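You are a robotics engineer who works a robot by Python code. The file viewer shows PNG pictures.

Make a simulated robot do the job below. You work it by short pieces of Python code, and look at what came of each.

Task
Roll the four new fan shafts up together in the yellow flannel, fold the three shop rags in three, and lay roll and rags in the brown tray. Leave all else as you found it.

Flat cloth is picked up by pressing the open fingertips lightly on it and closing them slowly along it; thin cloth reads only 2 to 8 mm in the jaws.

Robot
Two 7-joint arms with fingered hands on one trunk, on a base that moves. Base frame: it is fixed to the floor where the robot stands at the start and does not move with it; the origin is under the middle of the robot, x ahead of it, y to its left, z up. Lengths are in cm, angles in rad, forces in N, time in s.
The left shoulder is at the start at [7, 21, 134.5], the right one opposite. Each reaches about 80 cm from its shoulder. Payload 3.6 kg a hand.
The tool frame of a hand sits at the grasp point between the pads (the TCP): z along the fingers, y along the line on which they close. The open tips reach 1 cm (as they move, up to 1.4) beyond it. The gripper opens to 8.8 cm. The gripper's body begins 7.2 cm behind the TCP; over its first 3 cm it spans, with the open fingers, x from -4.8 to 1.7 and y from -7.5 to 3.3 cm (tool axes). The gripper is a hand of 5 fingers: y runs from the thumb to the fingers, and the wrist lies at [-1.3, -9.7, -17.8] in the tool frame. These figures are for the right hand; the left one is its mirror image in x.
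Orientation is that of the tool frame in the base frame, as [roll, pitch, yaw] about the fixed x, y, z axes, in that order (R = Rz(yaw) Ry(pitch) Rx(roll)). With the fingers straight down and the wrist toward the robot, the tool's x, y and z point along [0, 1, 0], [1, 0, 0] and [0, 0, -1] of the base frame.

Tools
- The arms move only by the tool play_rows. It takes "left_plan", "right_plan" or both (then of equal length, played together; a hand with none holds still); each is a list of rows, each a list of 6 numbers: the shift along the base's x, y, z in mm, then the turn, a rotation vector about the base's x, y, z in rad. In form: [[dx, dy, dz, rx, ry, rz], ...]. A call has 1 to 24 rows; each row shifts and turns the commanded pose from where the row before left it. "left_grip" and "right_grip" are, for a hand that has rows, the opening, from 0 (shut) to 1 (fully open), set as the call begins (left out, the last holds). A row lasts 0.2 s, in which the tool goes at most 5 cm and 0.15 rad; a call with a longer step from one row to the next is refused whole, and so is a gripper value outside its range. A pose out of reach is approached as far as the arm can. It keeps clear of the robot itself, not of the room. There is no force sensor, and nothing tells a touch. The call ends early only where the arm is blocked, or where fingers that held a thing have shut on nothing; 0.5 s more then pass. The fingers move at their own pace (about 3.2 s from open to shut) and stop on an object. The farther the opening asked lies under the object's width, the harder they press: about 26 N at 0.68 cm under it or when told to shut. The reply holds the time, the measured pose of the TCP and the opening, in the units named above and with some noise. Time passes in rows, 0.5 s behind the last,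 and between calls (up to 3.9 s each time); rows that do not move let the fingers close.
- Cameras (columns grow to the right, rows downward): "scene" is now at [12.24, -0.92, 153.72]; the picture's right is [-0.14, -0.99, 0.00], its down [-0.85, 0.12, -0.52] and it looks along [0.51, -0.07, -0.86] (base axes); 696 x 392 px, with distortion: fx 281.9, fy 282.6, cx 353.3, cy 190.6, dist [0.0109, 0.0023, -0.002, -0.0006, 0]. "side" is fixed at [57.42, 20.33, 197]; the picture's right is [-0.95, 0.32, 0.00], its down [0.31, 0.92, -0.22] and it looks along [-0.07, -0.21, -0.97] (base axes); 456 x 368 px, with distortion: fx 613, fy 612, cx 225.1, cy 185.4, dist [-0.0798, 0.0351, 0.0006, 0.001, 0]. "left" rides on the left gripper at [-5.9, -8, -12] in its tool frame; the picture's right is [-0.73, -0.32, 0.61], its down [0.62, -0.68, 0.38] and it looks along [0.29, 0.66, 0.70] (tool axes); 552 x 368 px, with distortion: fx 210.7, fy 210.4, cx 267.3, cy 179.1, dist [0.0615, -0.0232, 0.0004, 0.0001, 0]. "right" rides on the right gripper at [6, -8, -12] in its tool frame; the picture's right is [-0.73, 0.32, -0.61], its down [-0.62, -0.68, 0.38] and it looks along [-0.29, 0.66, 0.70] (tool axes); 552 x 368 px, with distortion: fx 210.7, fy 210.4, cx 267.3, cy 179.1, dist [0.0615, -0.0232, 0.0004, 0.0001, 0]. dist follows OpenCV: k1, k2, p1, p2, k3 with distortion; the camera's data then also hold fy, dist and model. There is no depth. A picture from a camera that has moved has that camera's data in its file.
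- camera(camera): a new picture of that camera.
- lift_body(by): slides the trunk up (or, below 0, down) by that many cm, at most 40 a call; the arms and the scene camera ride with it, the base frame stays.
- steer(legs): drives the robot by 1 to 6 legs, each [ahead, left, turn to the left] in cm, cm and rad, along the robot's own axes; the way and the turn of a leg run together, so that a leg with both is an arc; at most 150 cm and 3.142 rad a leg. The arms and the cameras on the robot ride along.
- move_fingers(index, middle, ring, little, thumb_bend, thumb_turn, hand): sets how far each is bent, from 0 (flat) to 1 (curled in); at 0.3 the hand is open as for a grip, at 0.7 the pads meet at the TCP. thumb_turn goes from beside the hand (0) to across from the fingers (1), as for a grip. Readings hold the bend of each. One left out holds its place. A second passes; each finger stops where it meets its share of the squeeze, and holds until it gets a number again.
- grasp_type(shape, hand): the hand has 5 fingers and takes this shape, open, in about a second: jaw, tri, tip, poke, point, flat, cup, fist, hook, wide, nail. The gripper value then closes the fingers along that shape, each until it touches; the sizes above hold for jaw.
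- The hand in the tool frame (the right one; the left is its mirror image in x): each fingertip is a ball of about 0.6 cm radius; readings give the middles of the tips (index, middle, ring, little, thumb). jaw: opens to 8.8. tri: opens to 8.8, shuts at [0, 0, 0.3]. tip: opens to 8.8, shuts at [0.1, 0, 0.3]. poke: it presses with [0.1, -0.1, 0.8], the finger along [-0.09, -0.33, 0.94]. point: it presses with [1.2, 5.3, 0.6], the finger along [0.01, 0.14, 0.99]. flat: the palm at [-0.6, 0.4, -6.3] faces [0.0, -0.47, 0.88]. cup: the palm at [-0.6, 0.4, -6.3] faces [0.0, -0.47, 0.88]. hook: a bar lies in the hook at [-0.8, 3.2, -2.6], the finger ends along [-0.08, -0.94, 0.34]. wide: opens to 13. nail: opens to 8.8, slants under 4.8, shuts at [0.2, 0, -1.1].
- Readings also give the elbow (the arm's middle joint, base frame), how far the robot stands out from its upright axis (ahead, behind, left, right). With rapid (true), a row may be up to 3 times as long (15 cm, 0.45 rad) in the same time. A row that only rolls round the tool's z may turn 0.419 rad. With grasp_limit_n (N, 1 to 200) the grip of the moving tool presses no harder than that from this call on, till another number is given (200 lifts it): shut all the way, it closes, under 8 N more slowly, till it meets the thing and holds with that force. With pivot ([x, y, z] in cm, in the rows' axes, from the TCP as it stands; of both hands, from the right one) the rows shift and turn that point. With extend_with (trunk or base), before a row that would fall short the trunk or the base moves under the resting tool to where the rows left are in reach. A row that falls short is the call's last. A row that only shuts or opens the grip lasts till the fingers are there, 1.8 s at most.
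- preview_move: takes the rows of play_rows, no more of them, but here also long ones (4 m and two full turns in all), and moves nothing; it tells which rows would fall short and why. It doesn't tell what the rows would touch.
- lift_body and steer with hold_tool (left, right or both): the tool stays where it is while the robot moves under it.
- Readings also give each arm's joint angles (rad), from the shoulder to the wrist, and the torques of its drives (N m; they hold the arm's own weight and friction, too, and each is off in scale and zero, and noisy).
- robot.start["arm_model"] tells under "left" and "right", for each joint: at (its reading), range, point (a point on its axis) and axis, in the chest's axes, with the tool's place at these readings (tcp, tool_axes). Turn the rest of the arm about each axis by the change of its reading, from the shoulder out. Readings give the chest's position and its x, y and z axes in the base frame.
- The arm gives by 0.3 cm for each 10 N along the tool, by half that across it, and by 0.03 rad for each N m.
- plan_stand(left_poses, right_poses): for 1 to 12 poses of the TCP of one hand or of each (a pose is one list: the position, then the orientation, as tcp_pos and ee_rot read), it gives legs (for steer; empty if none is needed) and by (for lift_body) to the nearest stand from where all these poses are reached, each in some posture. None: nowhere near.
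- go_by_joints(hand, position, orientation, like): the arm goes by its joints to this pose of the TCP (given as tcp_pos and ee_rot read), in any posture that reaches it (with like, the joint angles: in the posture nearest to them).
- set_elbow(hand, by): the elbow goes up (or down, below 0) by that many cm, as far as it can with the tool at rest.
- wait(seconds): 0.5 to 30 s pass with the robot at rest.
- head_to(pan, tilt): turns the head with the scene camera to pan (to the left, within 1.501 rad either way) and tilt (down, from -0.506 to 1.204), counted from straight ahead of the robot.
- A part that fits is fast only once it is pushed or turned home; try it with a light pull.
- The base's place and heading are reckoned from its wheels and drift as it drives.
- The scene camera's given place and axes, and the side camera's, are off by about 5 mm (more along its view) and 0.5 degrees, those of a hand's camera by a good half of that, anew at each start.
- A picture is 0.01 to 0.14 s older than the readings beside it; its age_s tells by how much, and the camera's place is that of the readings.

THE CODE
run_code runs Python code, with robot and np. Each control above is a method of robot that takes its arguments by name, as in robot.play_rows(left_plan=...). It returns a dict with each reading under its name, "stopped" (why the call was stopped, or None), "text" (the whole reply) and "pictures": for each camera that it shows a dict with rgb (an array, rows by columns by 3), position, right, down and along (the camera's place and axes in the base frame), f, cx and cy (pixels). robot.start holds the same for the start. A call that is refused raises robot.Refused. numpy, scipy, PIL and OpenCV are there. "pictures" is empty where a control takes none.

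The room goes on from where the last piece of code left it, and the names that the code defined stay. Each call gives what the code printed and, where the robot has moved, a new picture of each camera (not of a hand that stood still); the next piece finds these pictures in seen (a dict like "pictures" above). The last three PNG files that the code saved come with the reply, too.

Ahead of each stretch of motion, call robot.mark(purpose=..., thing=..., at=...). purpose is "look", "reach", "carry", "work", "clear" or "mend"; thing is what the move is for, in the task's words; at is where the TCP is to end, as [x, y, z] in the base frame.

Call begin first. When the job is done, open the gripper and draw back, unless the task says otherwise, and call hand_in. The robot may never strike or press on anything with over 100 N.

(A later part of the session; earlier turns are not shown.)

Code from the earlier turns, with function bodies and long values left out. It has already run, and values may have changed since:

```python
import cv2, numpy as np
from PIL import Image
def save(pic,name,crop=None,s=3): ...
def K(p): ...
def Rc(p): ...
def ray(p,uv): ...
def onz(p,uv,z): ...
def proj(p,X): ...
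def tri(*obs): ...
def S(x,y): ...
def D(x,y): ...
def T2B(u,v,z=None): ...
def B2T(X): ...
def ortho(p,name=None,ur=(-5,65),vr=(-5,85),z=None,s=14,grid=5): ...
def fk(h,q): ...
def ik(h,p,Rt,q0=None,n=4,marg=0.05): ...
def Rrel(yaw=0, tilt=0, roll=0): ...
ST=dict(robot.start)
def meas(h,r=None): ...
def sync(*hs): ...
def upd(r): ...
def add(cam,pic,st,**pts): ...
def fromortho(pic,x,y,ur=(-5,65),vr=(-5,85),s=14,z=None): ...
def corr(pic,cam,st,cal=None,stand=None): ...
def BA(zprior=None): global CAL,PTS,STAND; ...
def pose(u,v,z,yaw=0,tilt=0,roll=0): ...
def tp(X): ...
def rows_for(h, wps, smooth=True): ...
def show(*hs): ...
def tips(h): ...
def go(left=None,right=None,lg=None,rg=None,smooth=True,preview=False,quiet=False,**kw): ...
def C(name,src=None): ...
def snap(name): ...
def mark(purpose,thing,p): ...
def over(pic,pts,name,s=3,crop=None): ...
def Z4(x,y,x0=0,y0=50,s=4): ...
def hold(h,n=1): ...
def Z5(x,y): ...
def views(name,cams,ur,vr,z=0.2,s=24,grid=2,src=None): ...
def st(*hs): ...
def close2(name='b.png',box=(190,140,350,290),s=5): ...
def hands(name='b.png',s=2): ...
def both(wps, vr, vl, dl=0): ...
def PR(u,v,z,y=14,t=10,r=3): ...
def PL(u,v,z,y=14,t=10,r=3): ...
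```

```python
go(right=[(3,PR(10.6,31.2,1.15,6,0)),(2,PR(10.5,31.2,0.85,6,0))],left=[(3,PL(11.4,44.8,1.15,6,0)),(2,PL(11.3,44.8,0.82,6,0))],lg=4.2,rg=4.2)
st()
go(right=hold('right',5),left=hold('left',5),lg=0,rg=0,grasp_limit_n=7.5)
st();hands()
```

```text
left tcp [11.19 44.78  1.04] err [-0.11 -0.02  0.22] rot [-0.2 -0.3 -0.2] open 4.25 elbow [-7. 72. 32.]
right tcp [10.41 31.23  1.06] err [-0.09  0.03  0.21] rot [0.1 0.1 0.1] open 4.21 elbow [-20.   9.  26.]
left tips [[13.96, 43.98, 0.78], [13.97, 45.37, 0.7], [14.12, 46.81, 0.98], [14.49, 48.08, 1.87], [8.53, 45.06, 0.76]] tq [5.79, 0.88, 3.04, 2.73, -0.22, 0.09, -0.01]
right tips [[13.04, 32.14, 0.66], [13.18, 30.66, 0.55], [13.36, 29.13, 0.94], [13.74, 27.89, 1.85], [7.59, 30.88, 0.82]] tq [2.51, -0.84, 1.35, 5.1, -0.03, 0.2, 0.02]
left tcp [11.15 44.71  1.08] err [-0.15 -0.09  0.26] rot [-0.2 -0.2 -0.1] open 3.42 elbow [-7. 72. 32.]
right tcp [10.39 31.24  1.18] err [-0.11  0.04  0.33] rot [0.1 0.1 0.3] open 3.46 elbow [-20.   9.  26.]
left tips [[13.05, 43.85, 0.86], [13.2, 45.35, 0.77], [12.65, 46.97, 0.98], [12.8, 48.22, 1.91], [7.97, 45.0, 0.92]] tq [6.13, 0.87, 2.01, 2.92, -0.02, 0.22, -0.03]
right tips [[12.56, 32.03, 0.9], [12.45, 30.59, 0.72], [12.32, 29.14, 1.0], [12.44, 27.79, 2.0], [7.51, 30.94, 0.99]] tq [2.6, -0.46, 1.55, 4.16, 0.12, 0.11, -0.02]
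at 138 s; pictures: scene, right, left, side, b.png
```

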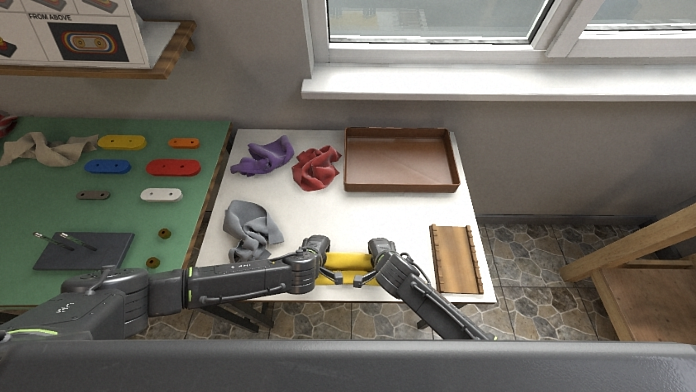

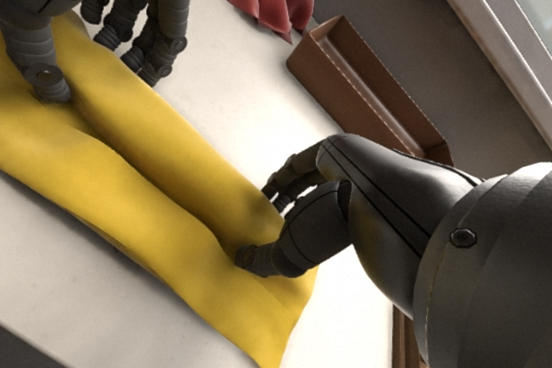

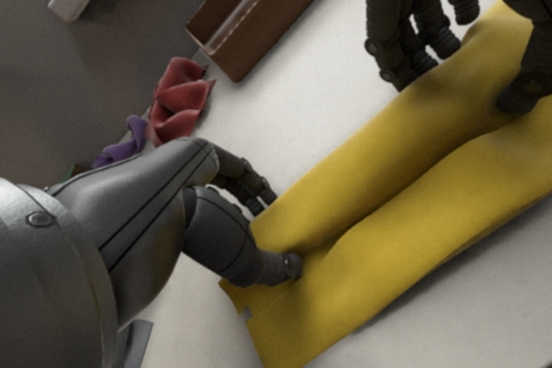

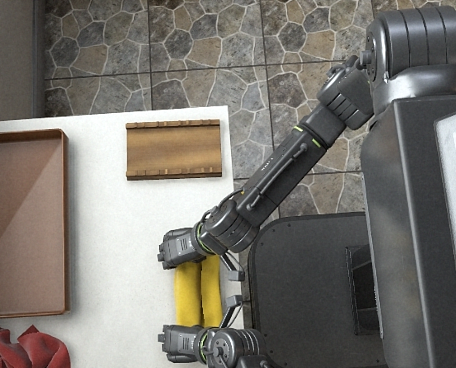

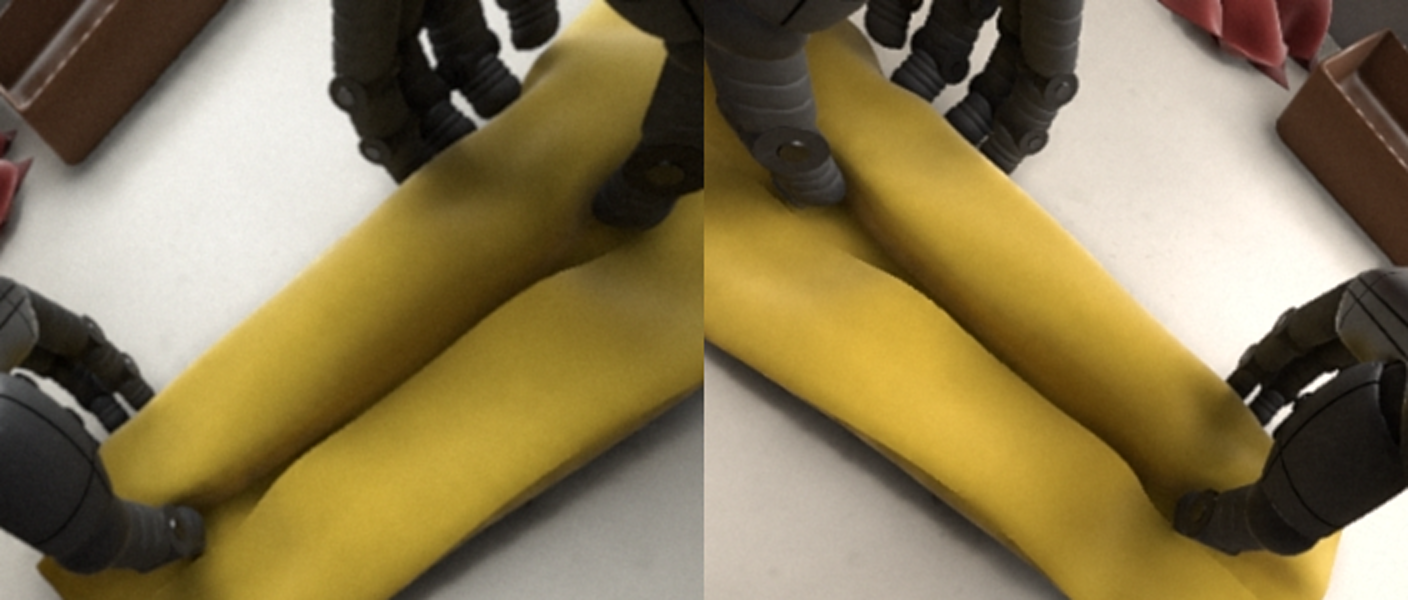

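```python
mark('work','roll',pose(12,31,8))
go(right=[(6,PR(10.6,31.2,2.6,6,0))],left=[(6,PL(11.3,44.8,2.6,6,0))])
st();hands()
```

```text
left tcp [11.21 44.72  2.77] err [-0.09 -0.08  0.17] rot [-0.2 -0.2 -0.1] open 1.01 elbow [-7. 73. 33.]
right tcp [10.54 31.24  2.74] err [-0.06  0.04  0.14] rot [0.1 0.1 0.1] open 1.37 elbow [-20.   8.  27.]
left tips [[11.45, 44.22, 2.65], [11.77, 45.48, 2.53], [11.72, 46.98, 2.54], [12.04, 48.29, 3.63], [10.25, 44.71, 2.86]] tq [6.21, 1.45, 3.23, 3.7, -0.47, 0.07, -0.05]
right tips [[11.35, 31.87, 2.54], [11.29, 30.42, 2.51], [11.44, 29.0, 2.61], [11.74, 27.73, 3.51], [9.7, 31.27, 2.78]] tq [3.23, 0.04, 1.95, 6.09, -0.23, 0.35, 0.02]
at 140 s; pictures: scene, right, left, side, b.png
```

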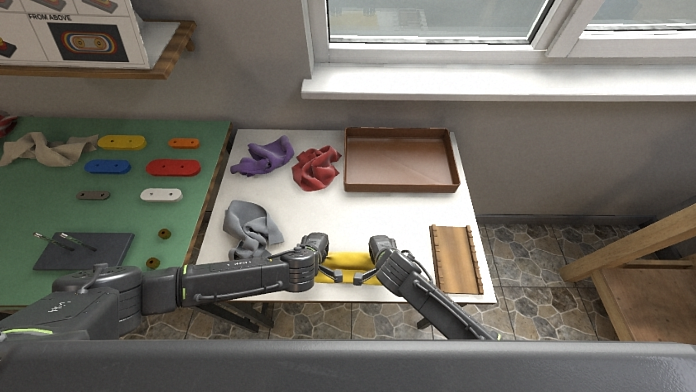

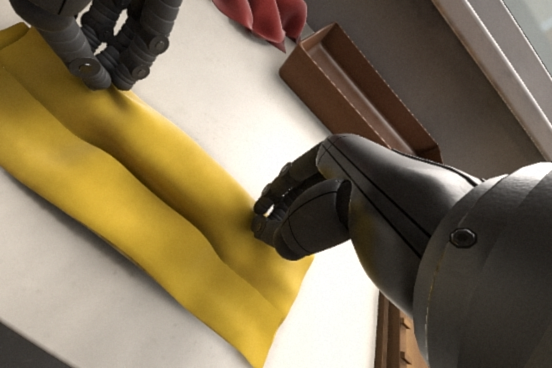

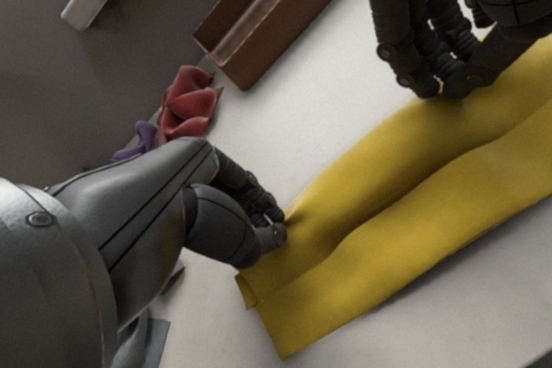

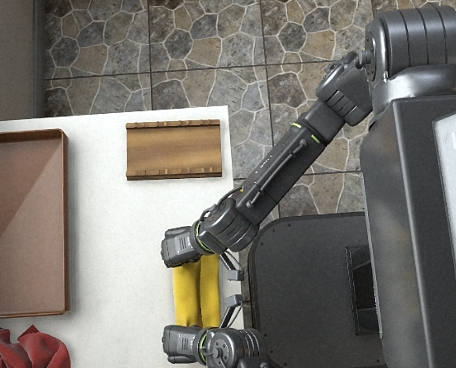

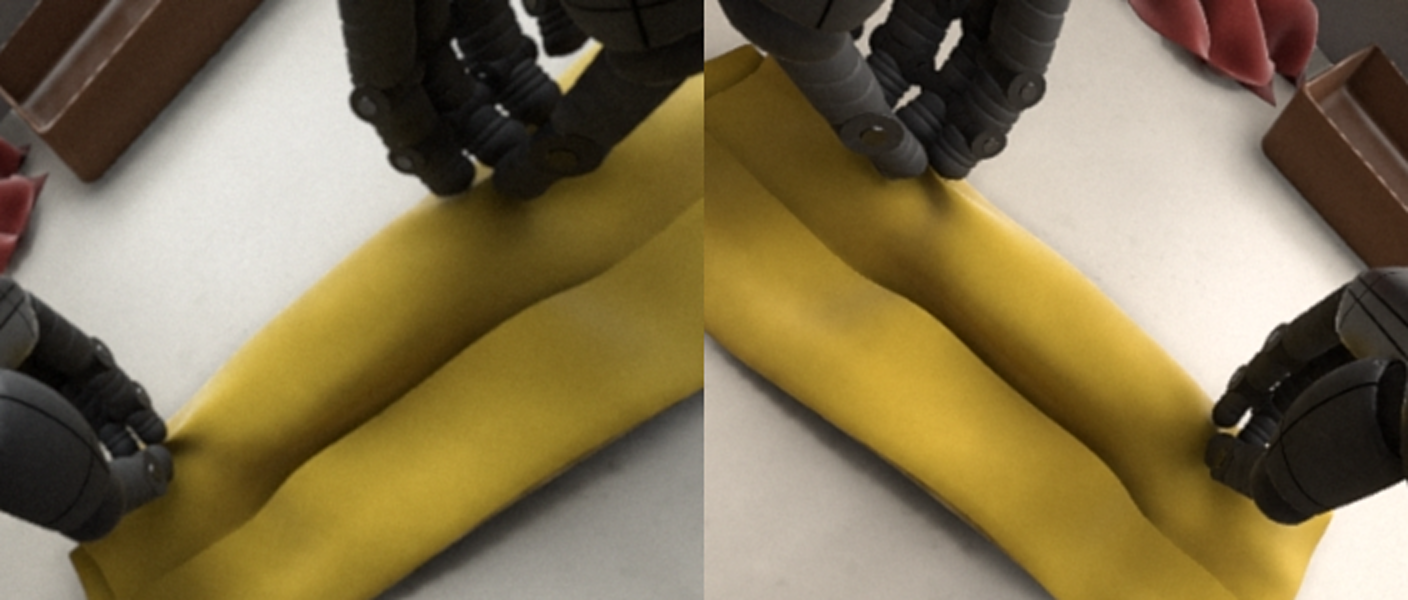

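```python
mark('reach','roll',pose(3,30,2))
go(right=[(2,PR(10.4,31.2,2.4,6,0)),(2,PR(10.3,31.2,2.8,6,-1)),(7,PR(3.5,30.0,5.5,10,-20,0))],left=[(2,PL(11.1,44.8,2.4,6,0)),(2,PL(11.0,44.8,2.8,6,-1)),(7,PL(4.0,45.6,5.5,10,-20,0))],lg=7,rg=7)
upd(robot.grasp_type(shape='flat',hand='right'));upd(robot.grasp_type(shape='flat',hand='left'))
show();st();print(ST['right_fingertips'],ST['right_bend'])
a=snap('left')['rgb'];b=snap('right')['rgb']
Image.fromarray(cv2.resize(np.hstack([a,b]),None,fx=1.6,fy=1.6,interpolation=cv2.INTER_CUBIC)).save('b.png')
```

```text
left tcp [ 3.82 45.51  5.71] err [-0.18 -0.09  0.21] rot [0.  0.2 0.2] open 6.95 elbow [-13.  75.  32.]
right tcp [ 3.45 30.02  5.69] err [-0.05  0.02  0.19] rot [ 0.2 -0.1  0. ] open 7.24 elbow [-30.   6.  29.]
left tcp [ 3.86 45.51  5.67] err [-0.14 -0.09  0.17] rot [0.  0.2 0.2] open 8.06 elbow [-13.  75.  32.]
right tcp [ 3.47 30.02  5.67] err [-0.03  0.02  0.17] rot [ 0.2 -0.1 -0.1] open 8.06 elbow [-30.   6.  29.]
left tips [[10.33, 43.5, 10.04], [11.6, 44.96, 9.91], [10.93, 46.99, 9.68], [9.26, 49.15, 10.18], [6.0, 41.09, 10.72]] tq [3.39, 2.46, 1.51, 3.84, -0.63, -0.11, -0.01]
right tips [[10.01, 32.13, 10.4], [11.29, 30.45, 10.27], [10.91, 28.45, 10.4], [9.13, 26.37, 10.73], [6.02, 33.94, 11.08]] tq [-0.49, 0.33, 0.99, 5.97, -0.26, 0.28, 0.05]
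[[0.97, 8.01, -2.1], [-0.91, 8.88, -1.65], [-2.81, 8.26, -2.03], [-4.55, 6.39, -3.07], [3.44, 4.85, -3.98]] [0.01, 0.0, 0.0, 0.01, 0.32, 0.0]
at 145 s; pictures: scene, right, left, side, b.png
```

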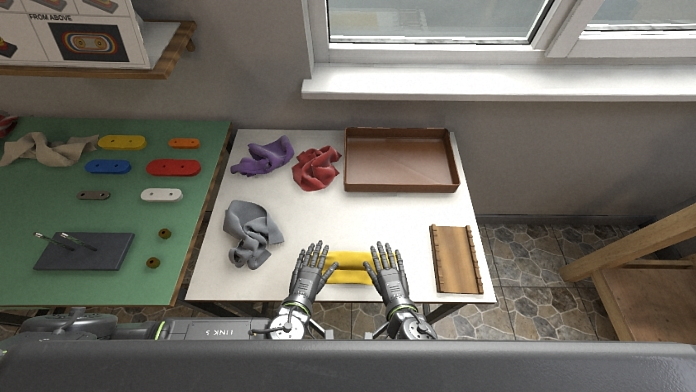

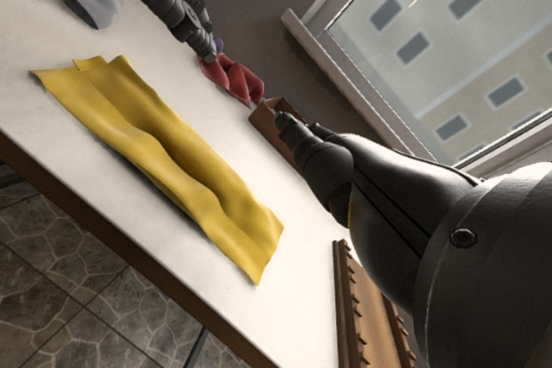

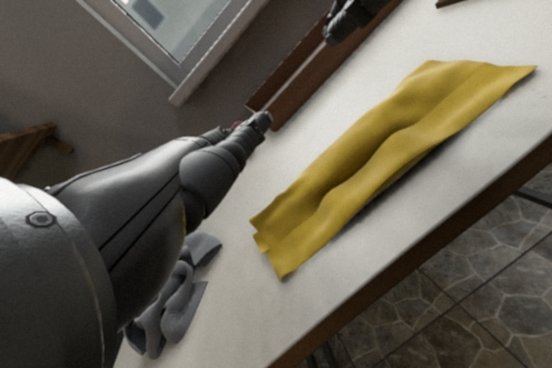

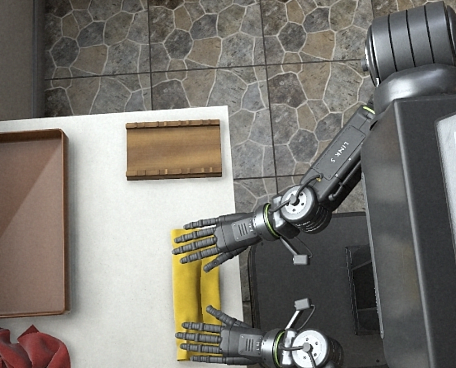

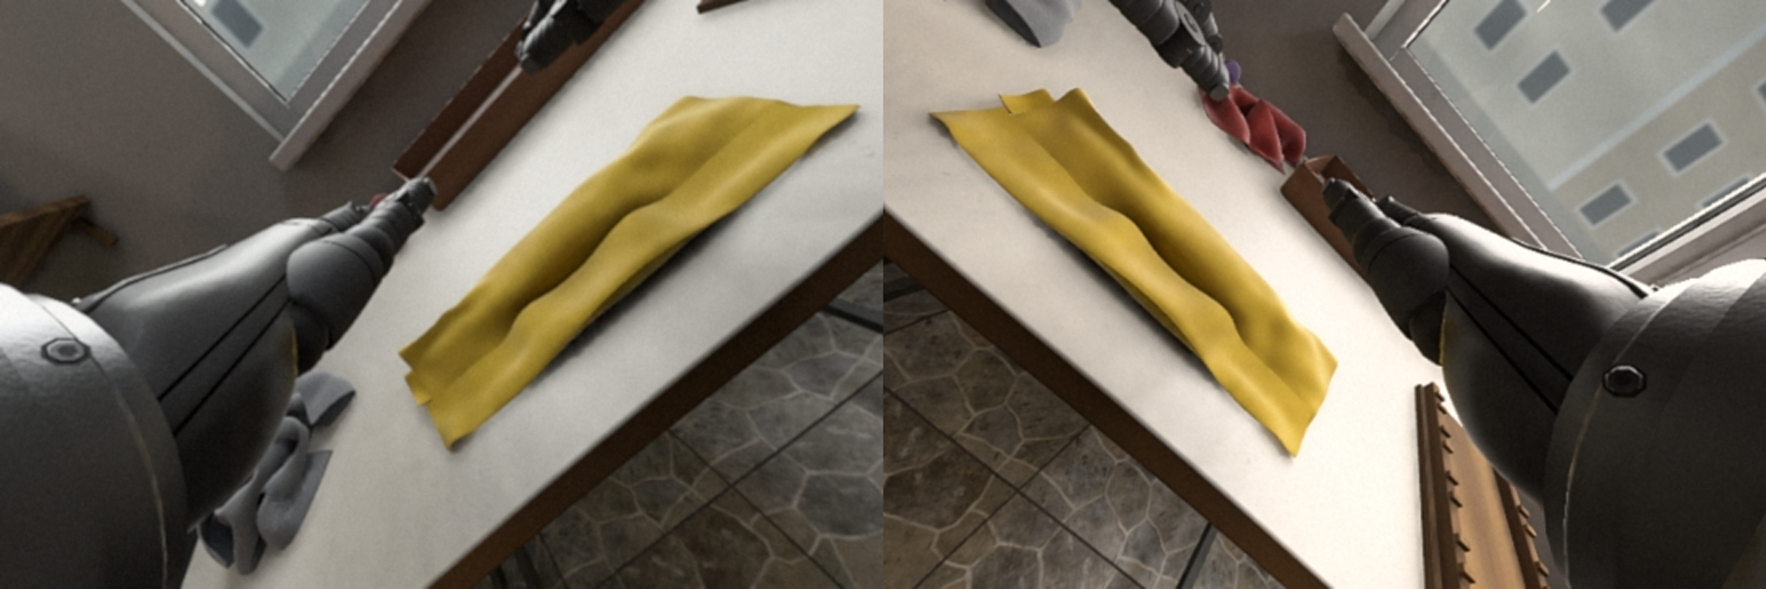

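```python
print(ST['left_fingertips'],ST['left_bend'])
views('a.png',['side','left','right'],(0,18),(22,53),z=1.0,s=22)
```

```text
[[-0.88, 7.8, -1.84], [0.78, 8.7, -1.37], [2.66, 7.67, -1.5], [4.51, 5.95, -2.65], [-3.99, 4.4, -3.78]] [0.04, 0.02, 0.06, 0.06, 0.32, 0.07]
at 145 s; pictures: a.png
```

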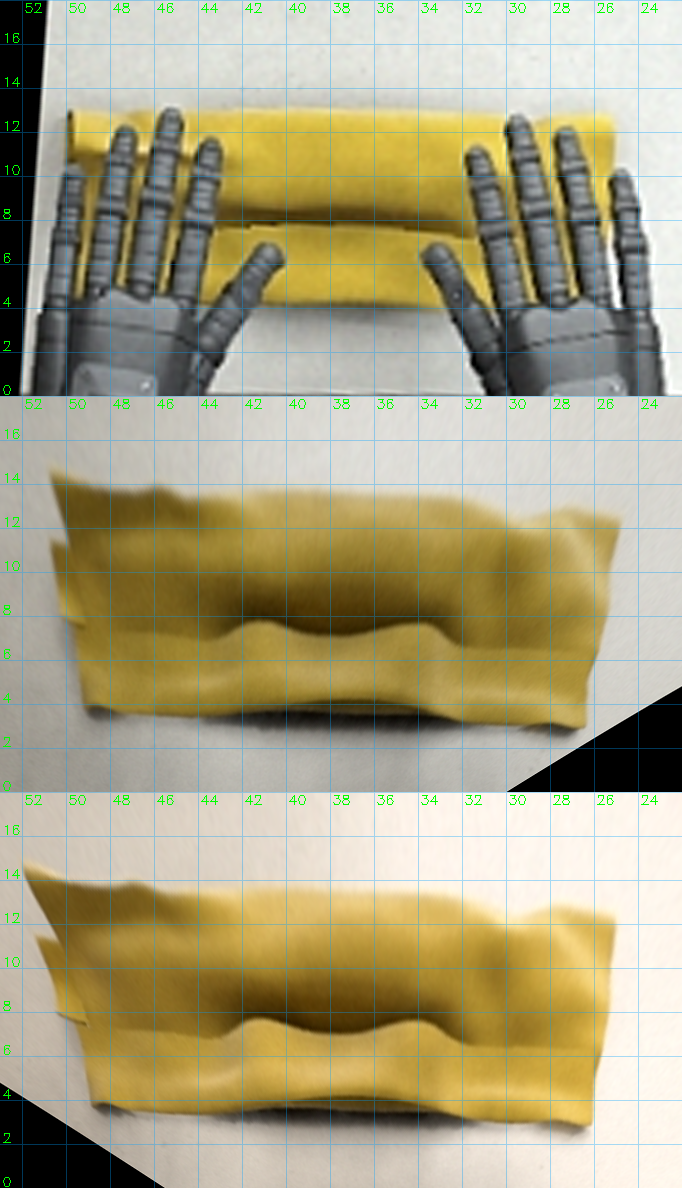

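```python
def at(pt,u,v,z,yaw=0,tilt=0,roll=0):
    p,Rm=pose(u,v,z,yaw,tilt,roll);return (p-Rm@np.array(pt,float),Rm)
MT=np.array([-0.91,8.88,-1.65]);MTL=MT*[-1,1,1]
def FR(u,v,z,t=-23.7): return at(MT,u,v,z,10,t,0)
def FL(u,v,z,t=-23.7): return at(MTL,u,v,z,-10,t,0)
go(right=[(6,FR(9.8,31.3,3.2)),(4,FR(9.8,31.3,1.8))],left=[(6,FL(10.25,44.3,3.2)),(4,FL(10.25,44.3,1.8))])
st()
go(right=[(2,FR(9.9,31.3,1.45))],left=[(2,FL(10.35,44.3,1.45))])
st();hands()
```

```text
left tcp [ 2.6  44.64 -3.11] err [-0.14 -0.06  0.17] rot [0.1 0.2 0.1] open 8.06 elbow [-15.  70.  29.]
right tcp [ 2.19 30.89 -3.1 ] err [-0.1  -0.01  0.18] rot [-0.2 -0.  -0.1] open 8.06 elbow [-29.  10.  28.]
left tips [[8.88, 42.54, 2.06], [10.16, 44.24, 1.97], [9.71, 46.2, 2.02], [7.97, 48.39, 2.47], [4.78, 40.8, 2.41]] tq [2.99, 0.59, 1.3, 3.18, -0.5, -0.27, -0.04]
right tips [[8.42, 32.97, 2.04], [9.7, 31.29, 1.98], [9.32, 29.29, 2.09], [7.52, 27.22, 2.29], [4.4, 34.78, 2.48]] tq [-0.21, -0.98, 0.54, 4.96, -0.21, -0.18, 0.03]
left tcp [ 2.75 44.67 -3.45] err [-0.09 -0.03  0.18] rot [ 0.1 -0.1  0.1] open 0.0 elbow [-14.  70.  29.]
right tcp [ 2.34 30.91 -3.46] err [-0.05  0.01  0.17] rot [-0.2 -0.1 -0.1] open 8.06 elbow [-29.  10.  27.]
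left tips [[9.0, 42.57, 1.75], [10.2, 44.28, 1.66], [9.82, 46.34, 1.76], [8.09, 48.43, 2.15], [4.9, 40.83, 2.09]] tq [2.44, 0.88, 1.39, 2.57, -0.22, -0.12, 0.01]
right tips [[8.59, 33.02, 1.72], [9.95, 31.34, 1.7], [9.46, 29.31, 1.74], [7.65, 27.23, 1.94], [4.54, 34.8, 2.13]] tq [-1.2, -0.24, 0.8, 4.6, -0.04, -0.11, -0.02]
at 150 s; pictures: scene, right, left, side, b.png
```

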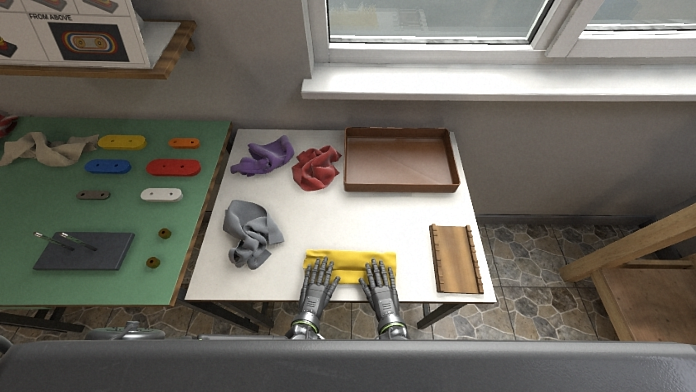

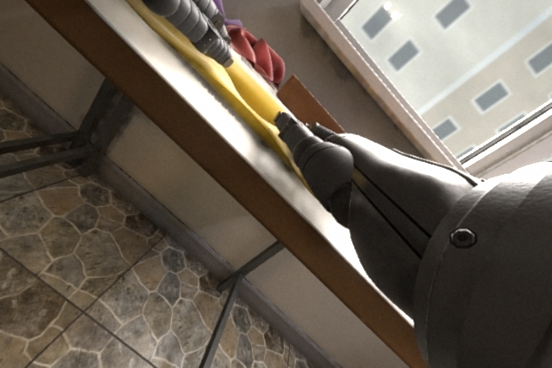

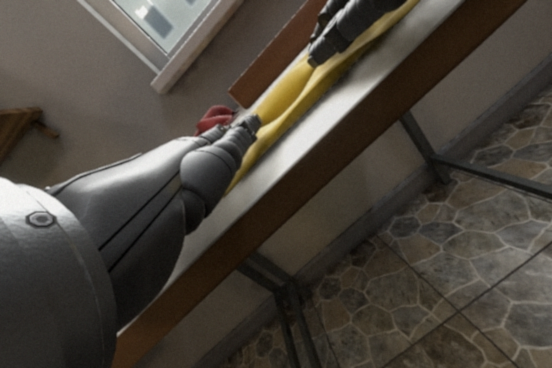

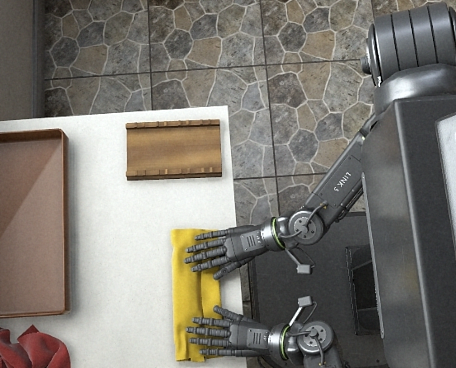

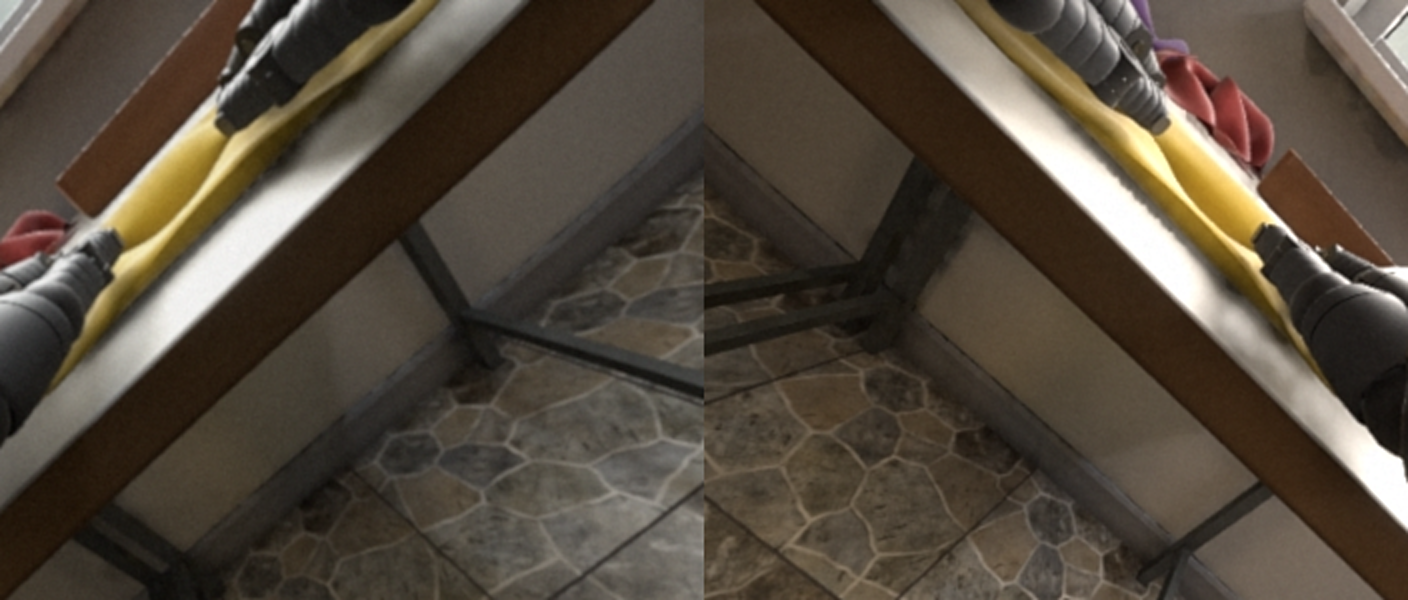

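```python
r_=C('right');p,Rm=meas('right');print(tp(r_['position']))
for uv in [(415,290),(420,330),(428,365),(352,240),(375,290),(405,315),(310,185),(340,222)]:
    o,d=ray(r_,uv);print(uv,[tp(o+d*t).round(1) for t in (6,8,10,12)])
```

```text
[-10.71  34.8    4.32]
(415, 290) [array([-6.8, 30.4,  3.3]), array([-5.5, 28.9,  2.9]), array([-4.2, 27.4,  2.6]), array([-2.9, 26. ,  2.3])]
(420, 330) [array([-7.3, 30.1,  2.9]), array([-6.2, 28.5,  2.5]), array([-5. , 26.9,  2. ]), array([-3.9, 25.3,  1.5])]
(428, 365) [array([-7.7, 29.8,  2.7]), array([-6.7, 28.2,  2.2]), array([-5.7, 26.5,  1.7]), array([-4.7, 24.9,  1.1])]
(352, 240) [array([-5.9, 31.5,  2.8]), array([-4.3, 30.4,  2.3]), array([-2.7, 29.3,  1.8]), array([-1.1, 28.2,  1.3])]
(375, 290) [array([-6.7, 30.7,  2.6]), array([-5.3, 29.3,  2. ]), array([-4. , 28. ,  1.5]), array([-2.7, 26.6,  0.9])]
(405, 315) [array([-7.1, 30.3,  2.8]), array([-5.9, 28.7,  2.4]), array([-4.7, 27.2,  1.9]), array([-3.4, 25.7,  1.4])]
(310, 185) [array([-5.2, 33.1,  2.8]), array([-3.3, 32.5,  2.3]), array([-1.5, 31.9,  1.8]), array([ 0.4, 31.3,  1.4])]
(340, 222) [array([-5.7, 31.9,  2.8]), array([-4. , 31. ,  2.4]), array([-2.3, 30. ,  1.9]), array([-0.6, 29.1,  1.4])]
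at 150 s; pictures: none, as the robot has not moved
```

```python
mark('work','roll',FR(24,31.3,1.0))
go(right=[(2,FR(10.1,31.3,1.22)),(10,FR(16.0,31.3,1.17))],left=[(2,FL(10.55,44.3,1.22)),(10,FL(16.4,44.3,1.17))])
st()
views('a.png',[snap('side'),snap('scene')],(0,24),(22,53),z=0.8,s=22)
```

```text
left tcp [ 8.82 44.58 -3.58] err [-0.07 -0.12  0.33] rot [-0.1 -0.4  0.2] open 0.0 elbow [-12.  69.  29.]
right tcp [ 8.46 30.91 -3.6 ] err [-0.03  0.01  0.31] rot [-0.  -0.4 -0.2] open 0.0 elbow [-25.  12.  26.]
left tips [[15.05, 42.5, 1.66], [16.31, 44.2, 1.49], [15.91, 46.12, 1.78], [14.13, 48.35, 2.03], [10.95, 40.76, 1.98]] tq [3.59, 1.1, 1.38, 2.34, 0.07, 0.07, 0.01]
right tips [[14.69, 33.0, 1.62], [15.94, 31.32, 1.33], [15.65, 29.28, 1.82], [13.75, 27.22, 1.82], [10.63, 34.79, 2.01]] tq [-0.3, -0.88, 0.89, 3.73, 0.19, 0.03, -0.07]
at 153 s; pictures: scene, right, left, side, a.png
```

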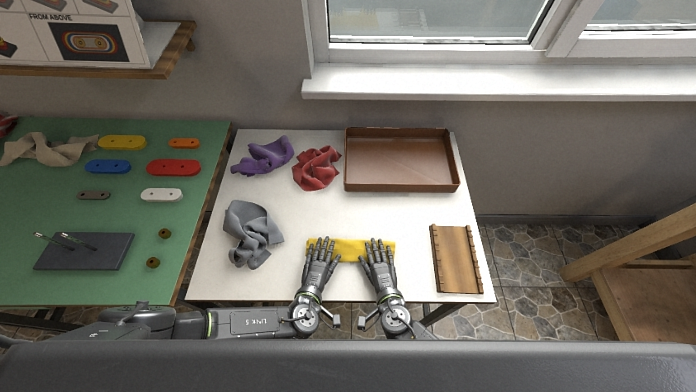

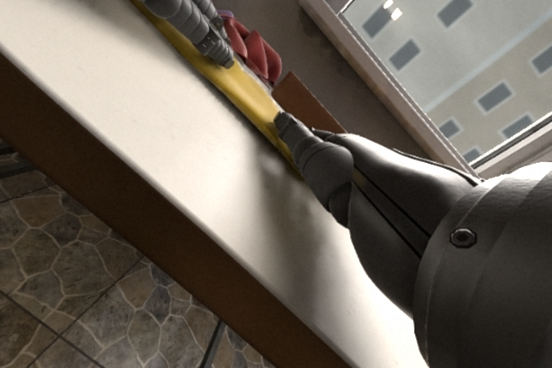

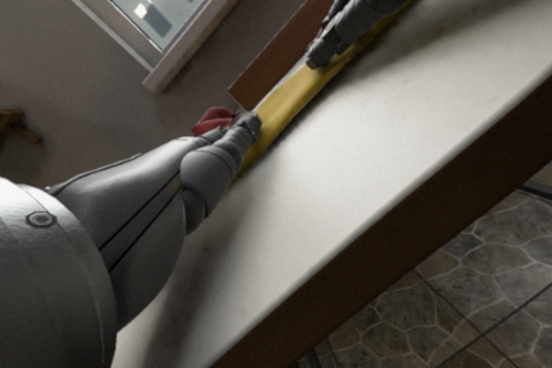

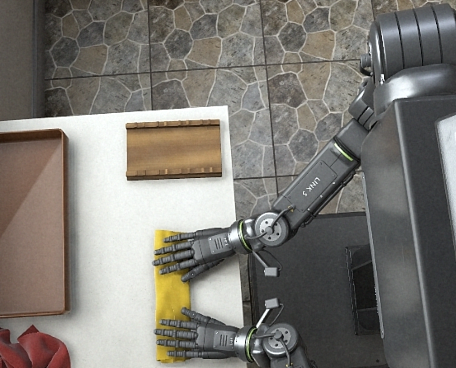

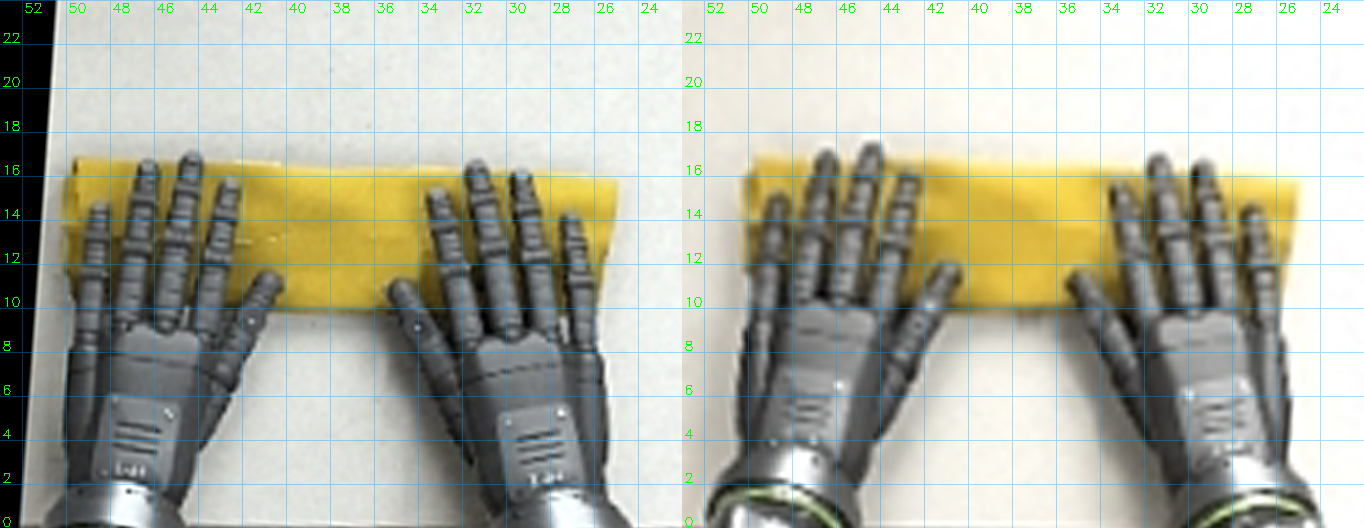

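```python
a=cv2.resize(seen['side']['rgb'][220:368,140:210],None,fx=7,fy=7,interpolation=cv2.INTER_CUBIC)
b=cv2.resize(snap('side')['rgb'][220:368,140:210],None,fx=7,fy=7,interpolation=cv2.INTER_CUBIC)
Image.fromarray(np.hstack([a,b])).save('a.png')
a=cv2.resize(seen['left']['rgb'][0:200,220:420],None,fx=4,fy=4,interpolation=cv2.INTER_CUBIC)
b=cv2.resize(seen['right']['rgb'][0:200,120:320],None,fx=4,fy=4,interpolation=cv2.INTER_CUBIC)
Image.fromarray(np.hstack([a,b])).save('b.png')
```

```text
at 153 s; pictures: a.png, b.png
```

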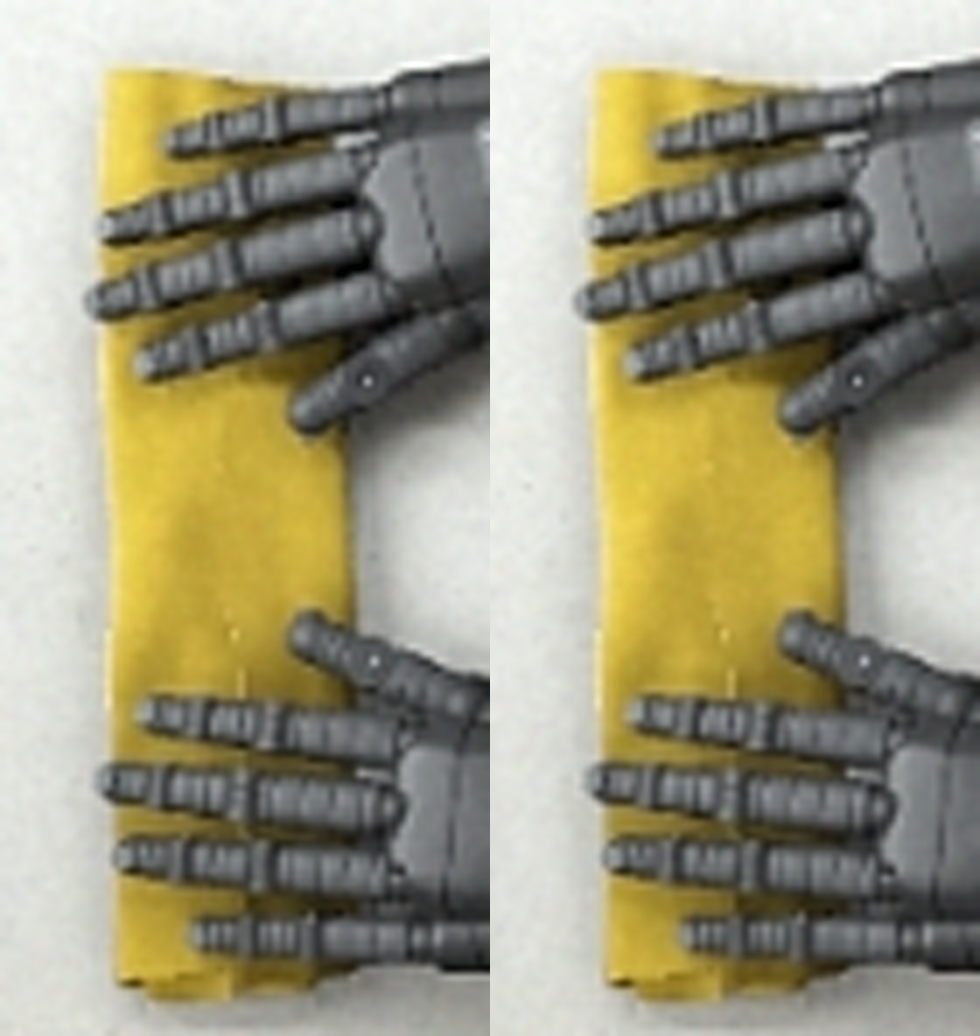

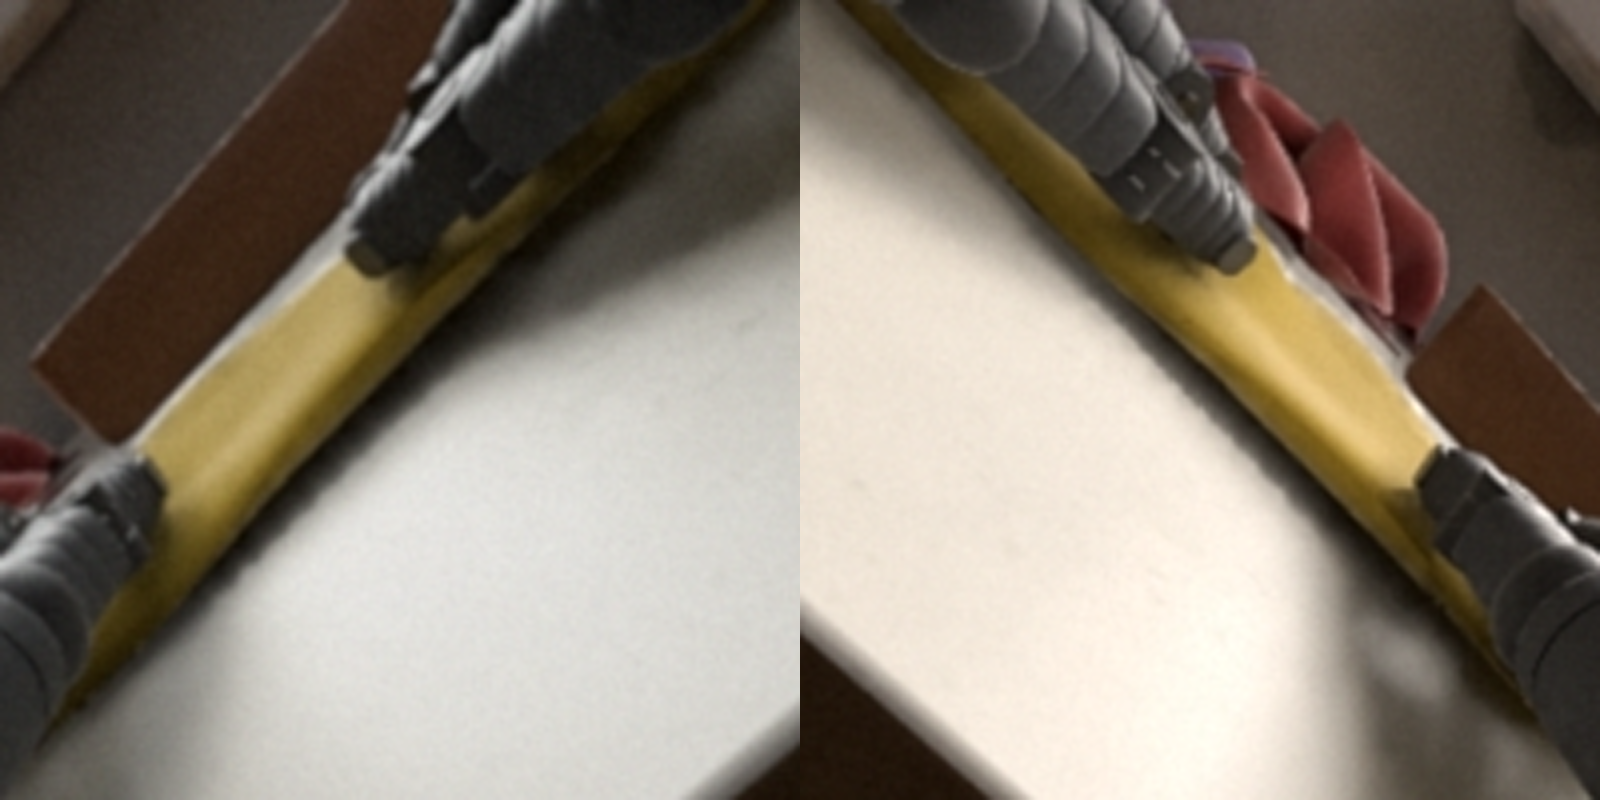

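```python
go(right=[(14,FR(26.2,31.3,0.92))],left=[(14,FL(26.4,44.3,0.92))])
st()
views('a.png',[snap('side'),snap('scene')],(8,32),(22,53),z=0.8,s=22)
```

```text
left tcp [18.91 44.56 -3.8 ] err [ 0.03 -0.14  0.36] rot [-0.3  0.1  0.3] open 8.06 elbow [-7. 66. 30.]
right tcp [18.78 30.93 -3.86] err [0.09 0.03 0.3 ] rot [ 0.2 -0.2 -0.1] open 8.06 elbow [-17.  14.  26.]
left tips [[25.25, 42.61, 1.26], [26.45, 44.22, 1.22], [26.09, 46.17, 1.56], [24.26, 48.37, 1.76], [21.2, 40.82, 1.69]] tq [4.73, 0.65, 0.78, 1.37, 0.1, 0.12, -0.18]
right tips [[25.02, 32.94, 1.29], [26.32, 31.37, 1.26], [25.99, 29.3, 1.52], [24.09, 27.23, 1.52], [20.95, 34.73, 1.62]] tq [2.67, -0.35, 1.58, 3.19, 0.0, -0.22, -0.14]
at 157 s; pictures: scene, right, left, side, a.png
```

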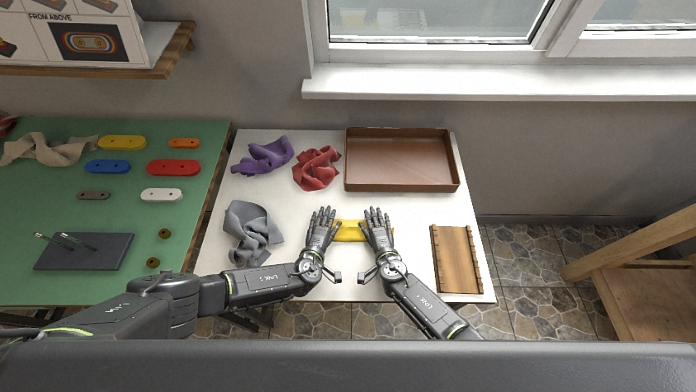

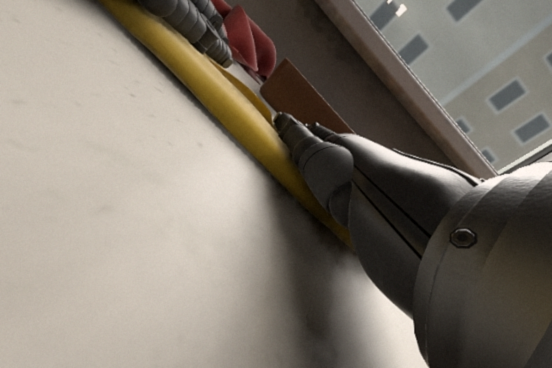

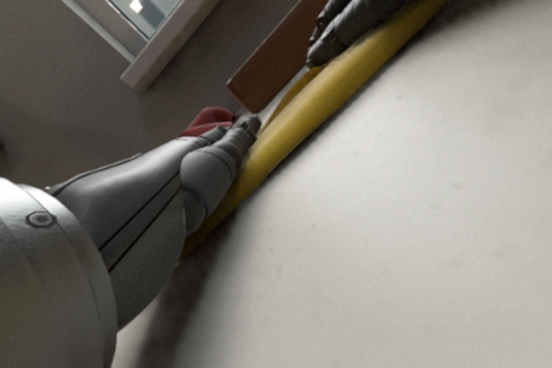

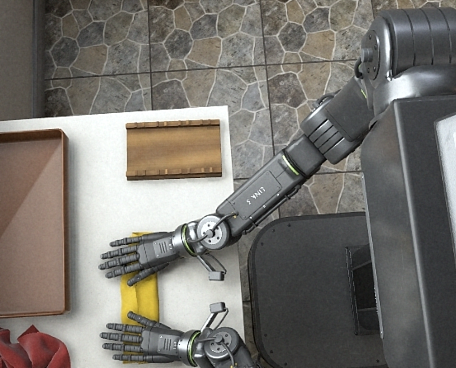

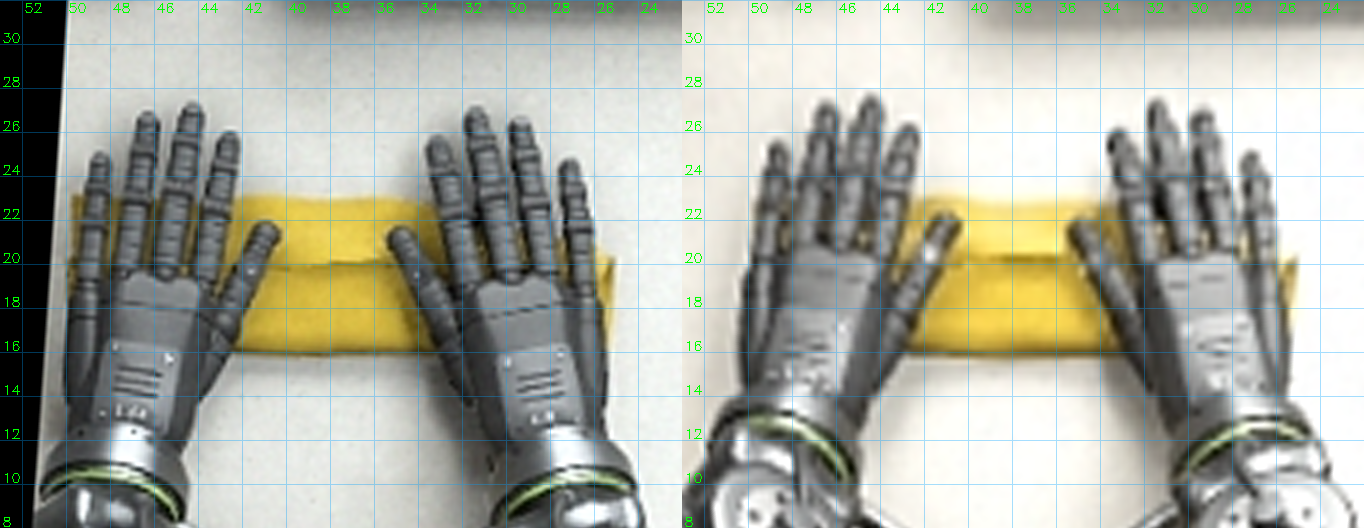

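```python
go(right=[(2,FR(26.0,31.3,2.3)),(5,FR(18.0,31.3,2.7)),(3,FR(17.3,31.3,1.4))],left=[(2,FL(26.2,44.3,2.3)),(5,FL(18.2,44.3,2.7)),(3,FL(17.5,44.3,1.4))])
st()
go(right=[(2,FR(17.8,31.3,1.3)),(9,FR(24.5,31.3,1.2))],left=[(2,FL(18.0,44.3,1.3)),(9,FL(24.7,44.3,1.2))])
st()
views('a.png',[snap('side'),snap('scene')],(10,34),(22,53),z=0.8,s=22)
```

```text
left tcp [ 9.95 44.63 -3.48] err [-0.04 -0.07  0.2 ] rot [0.  0.1 0.2] open 8.06 elbow [-11.  69.  29.]
right tcp [ 9.83 30.9  -3.47] err [ 0.04 -0.    0.21] rot [-0.1 -0.1 -0.1] open 8.06 elbow [-24.  11.  26.]
left tips [[16.29, 42.64, 1.56], [17.58, 44.25, 1.63], [17.14, 46.2, 1.88], [15.31, 48.4, 2.09], [12.07, 40.93, 2.01]] tq [3.89, 0.15, 1.95, 2.72, -0.38, -0.08, -0.01]
right tips [[16.07, 32.93, 1.66], [17.41, 31.32, 1.72], [17.04, 29.29, 1.91], [15.15, 27.22, 1.93], [11.91, 34.84, 2.0]] tq [1.73, -1.12, 1.34, 4.74, -0.17, -0.06, 0.03]
left tcp [17.18 44.6  -3.69] err [-0.01 -0.1   0.19] rot [ 0.1 -0.2  0.1] open 0.0 elbow [-8. 67. 30.]
right tcp [16.99 30.89 -3.69] err [ 0.   -0.01  0.19] rot [ 0.  -0.2 -0. ] open 0.0 elbow [-18.  13.  26.]
left tips [[23.49, 42.47, 1.63], [24.6, 44.19, 1.22], [24.33, 46.15, 1.72], [22.51, 48.36, 1.92], [19.26, 40.89, 1.81]] tq [5.17, -0.13, 1.71, 1.71, -0.05, 0.02, -0.05]
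right tips [[23.36, 33.04, 1.69], [24.49, 31.25, 1.47], [24.2, 29.27, 1.7], [22.31, 27.2, 1.71], [19.14, 34.69, 1.81]] tq [3.17, -1.82, 1.22, 4.03, 0.04, -0.06, -0.03]
at 163 s; pictures: scene, right, left, side, a.png
```

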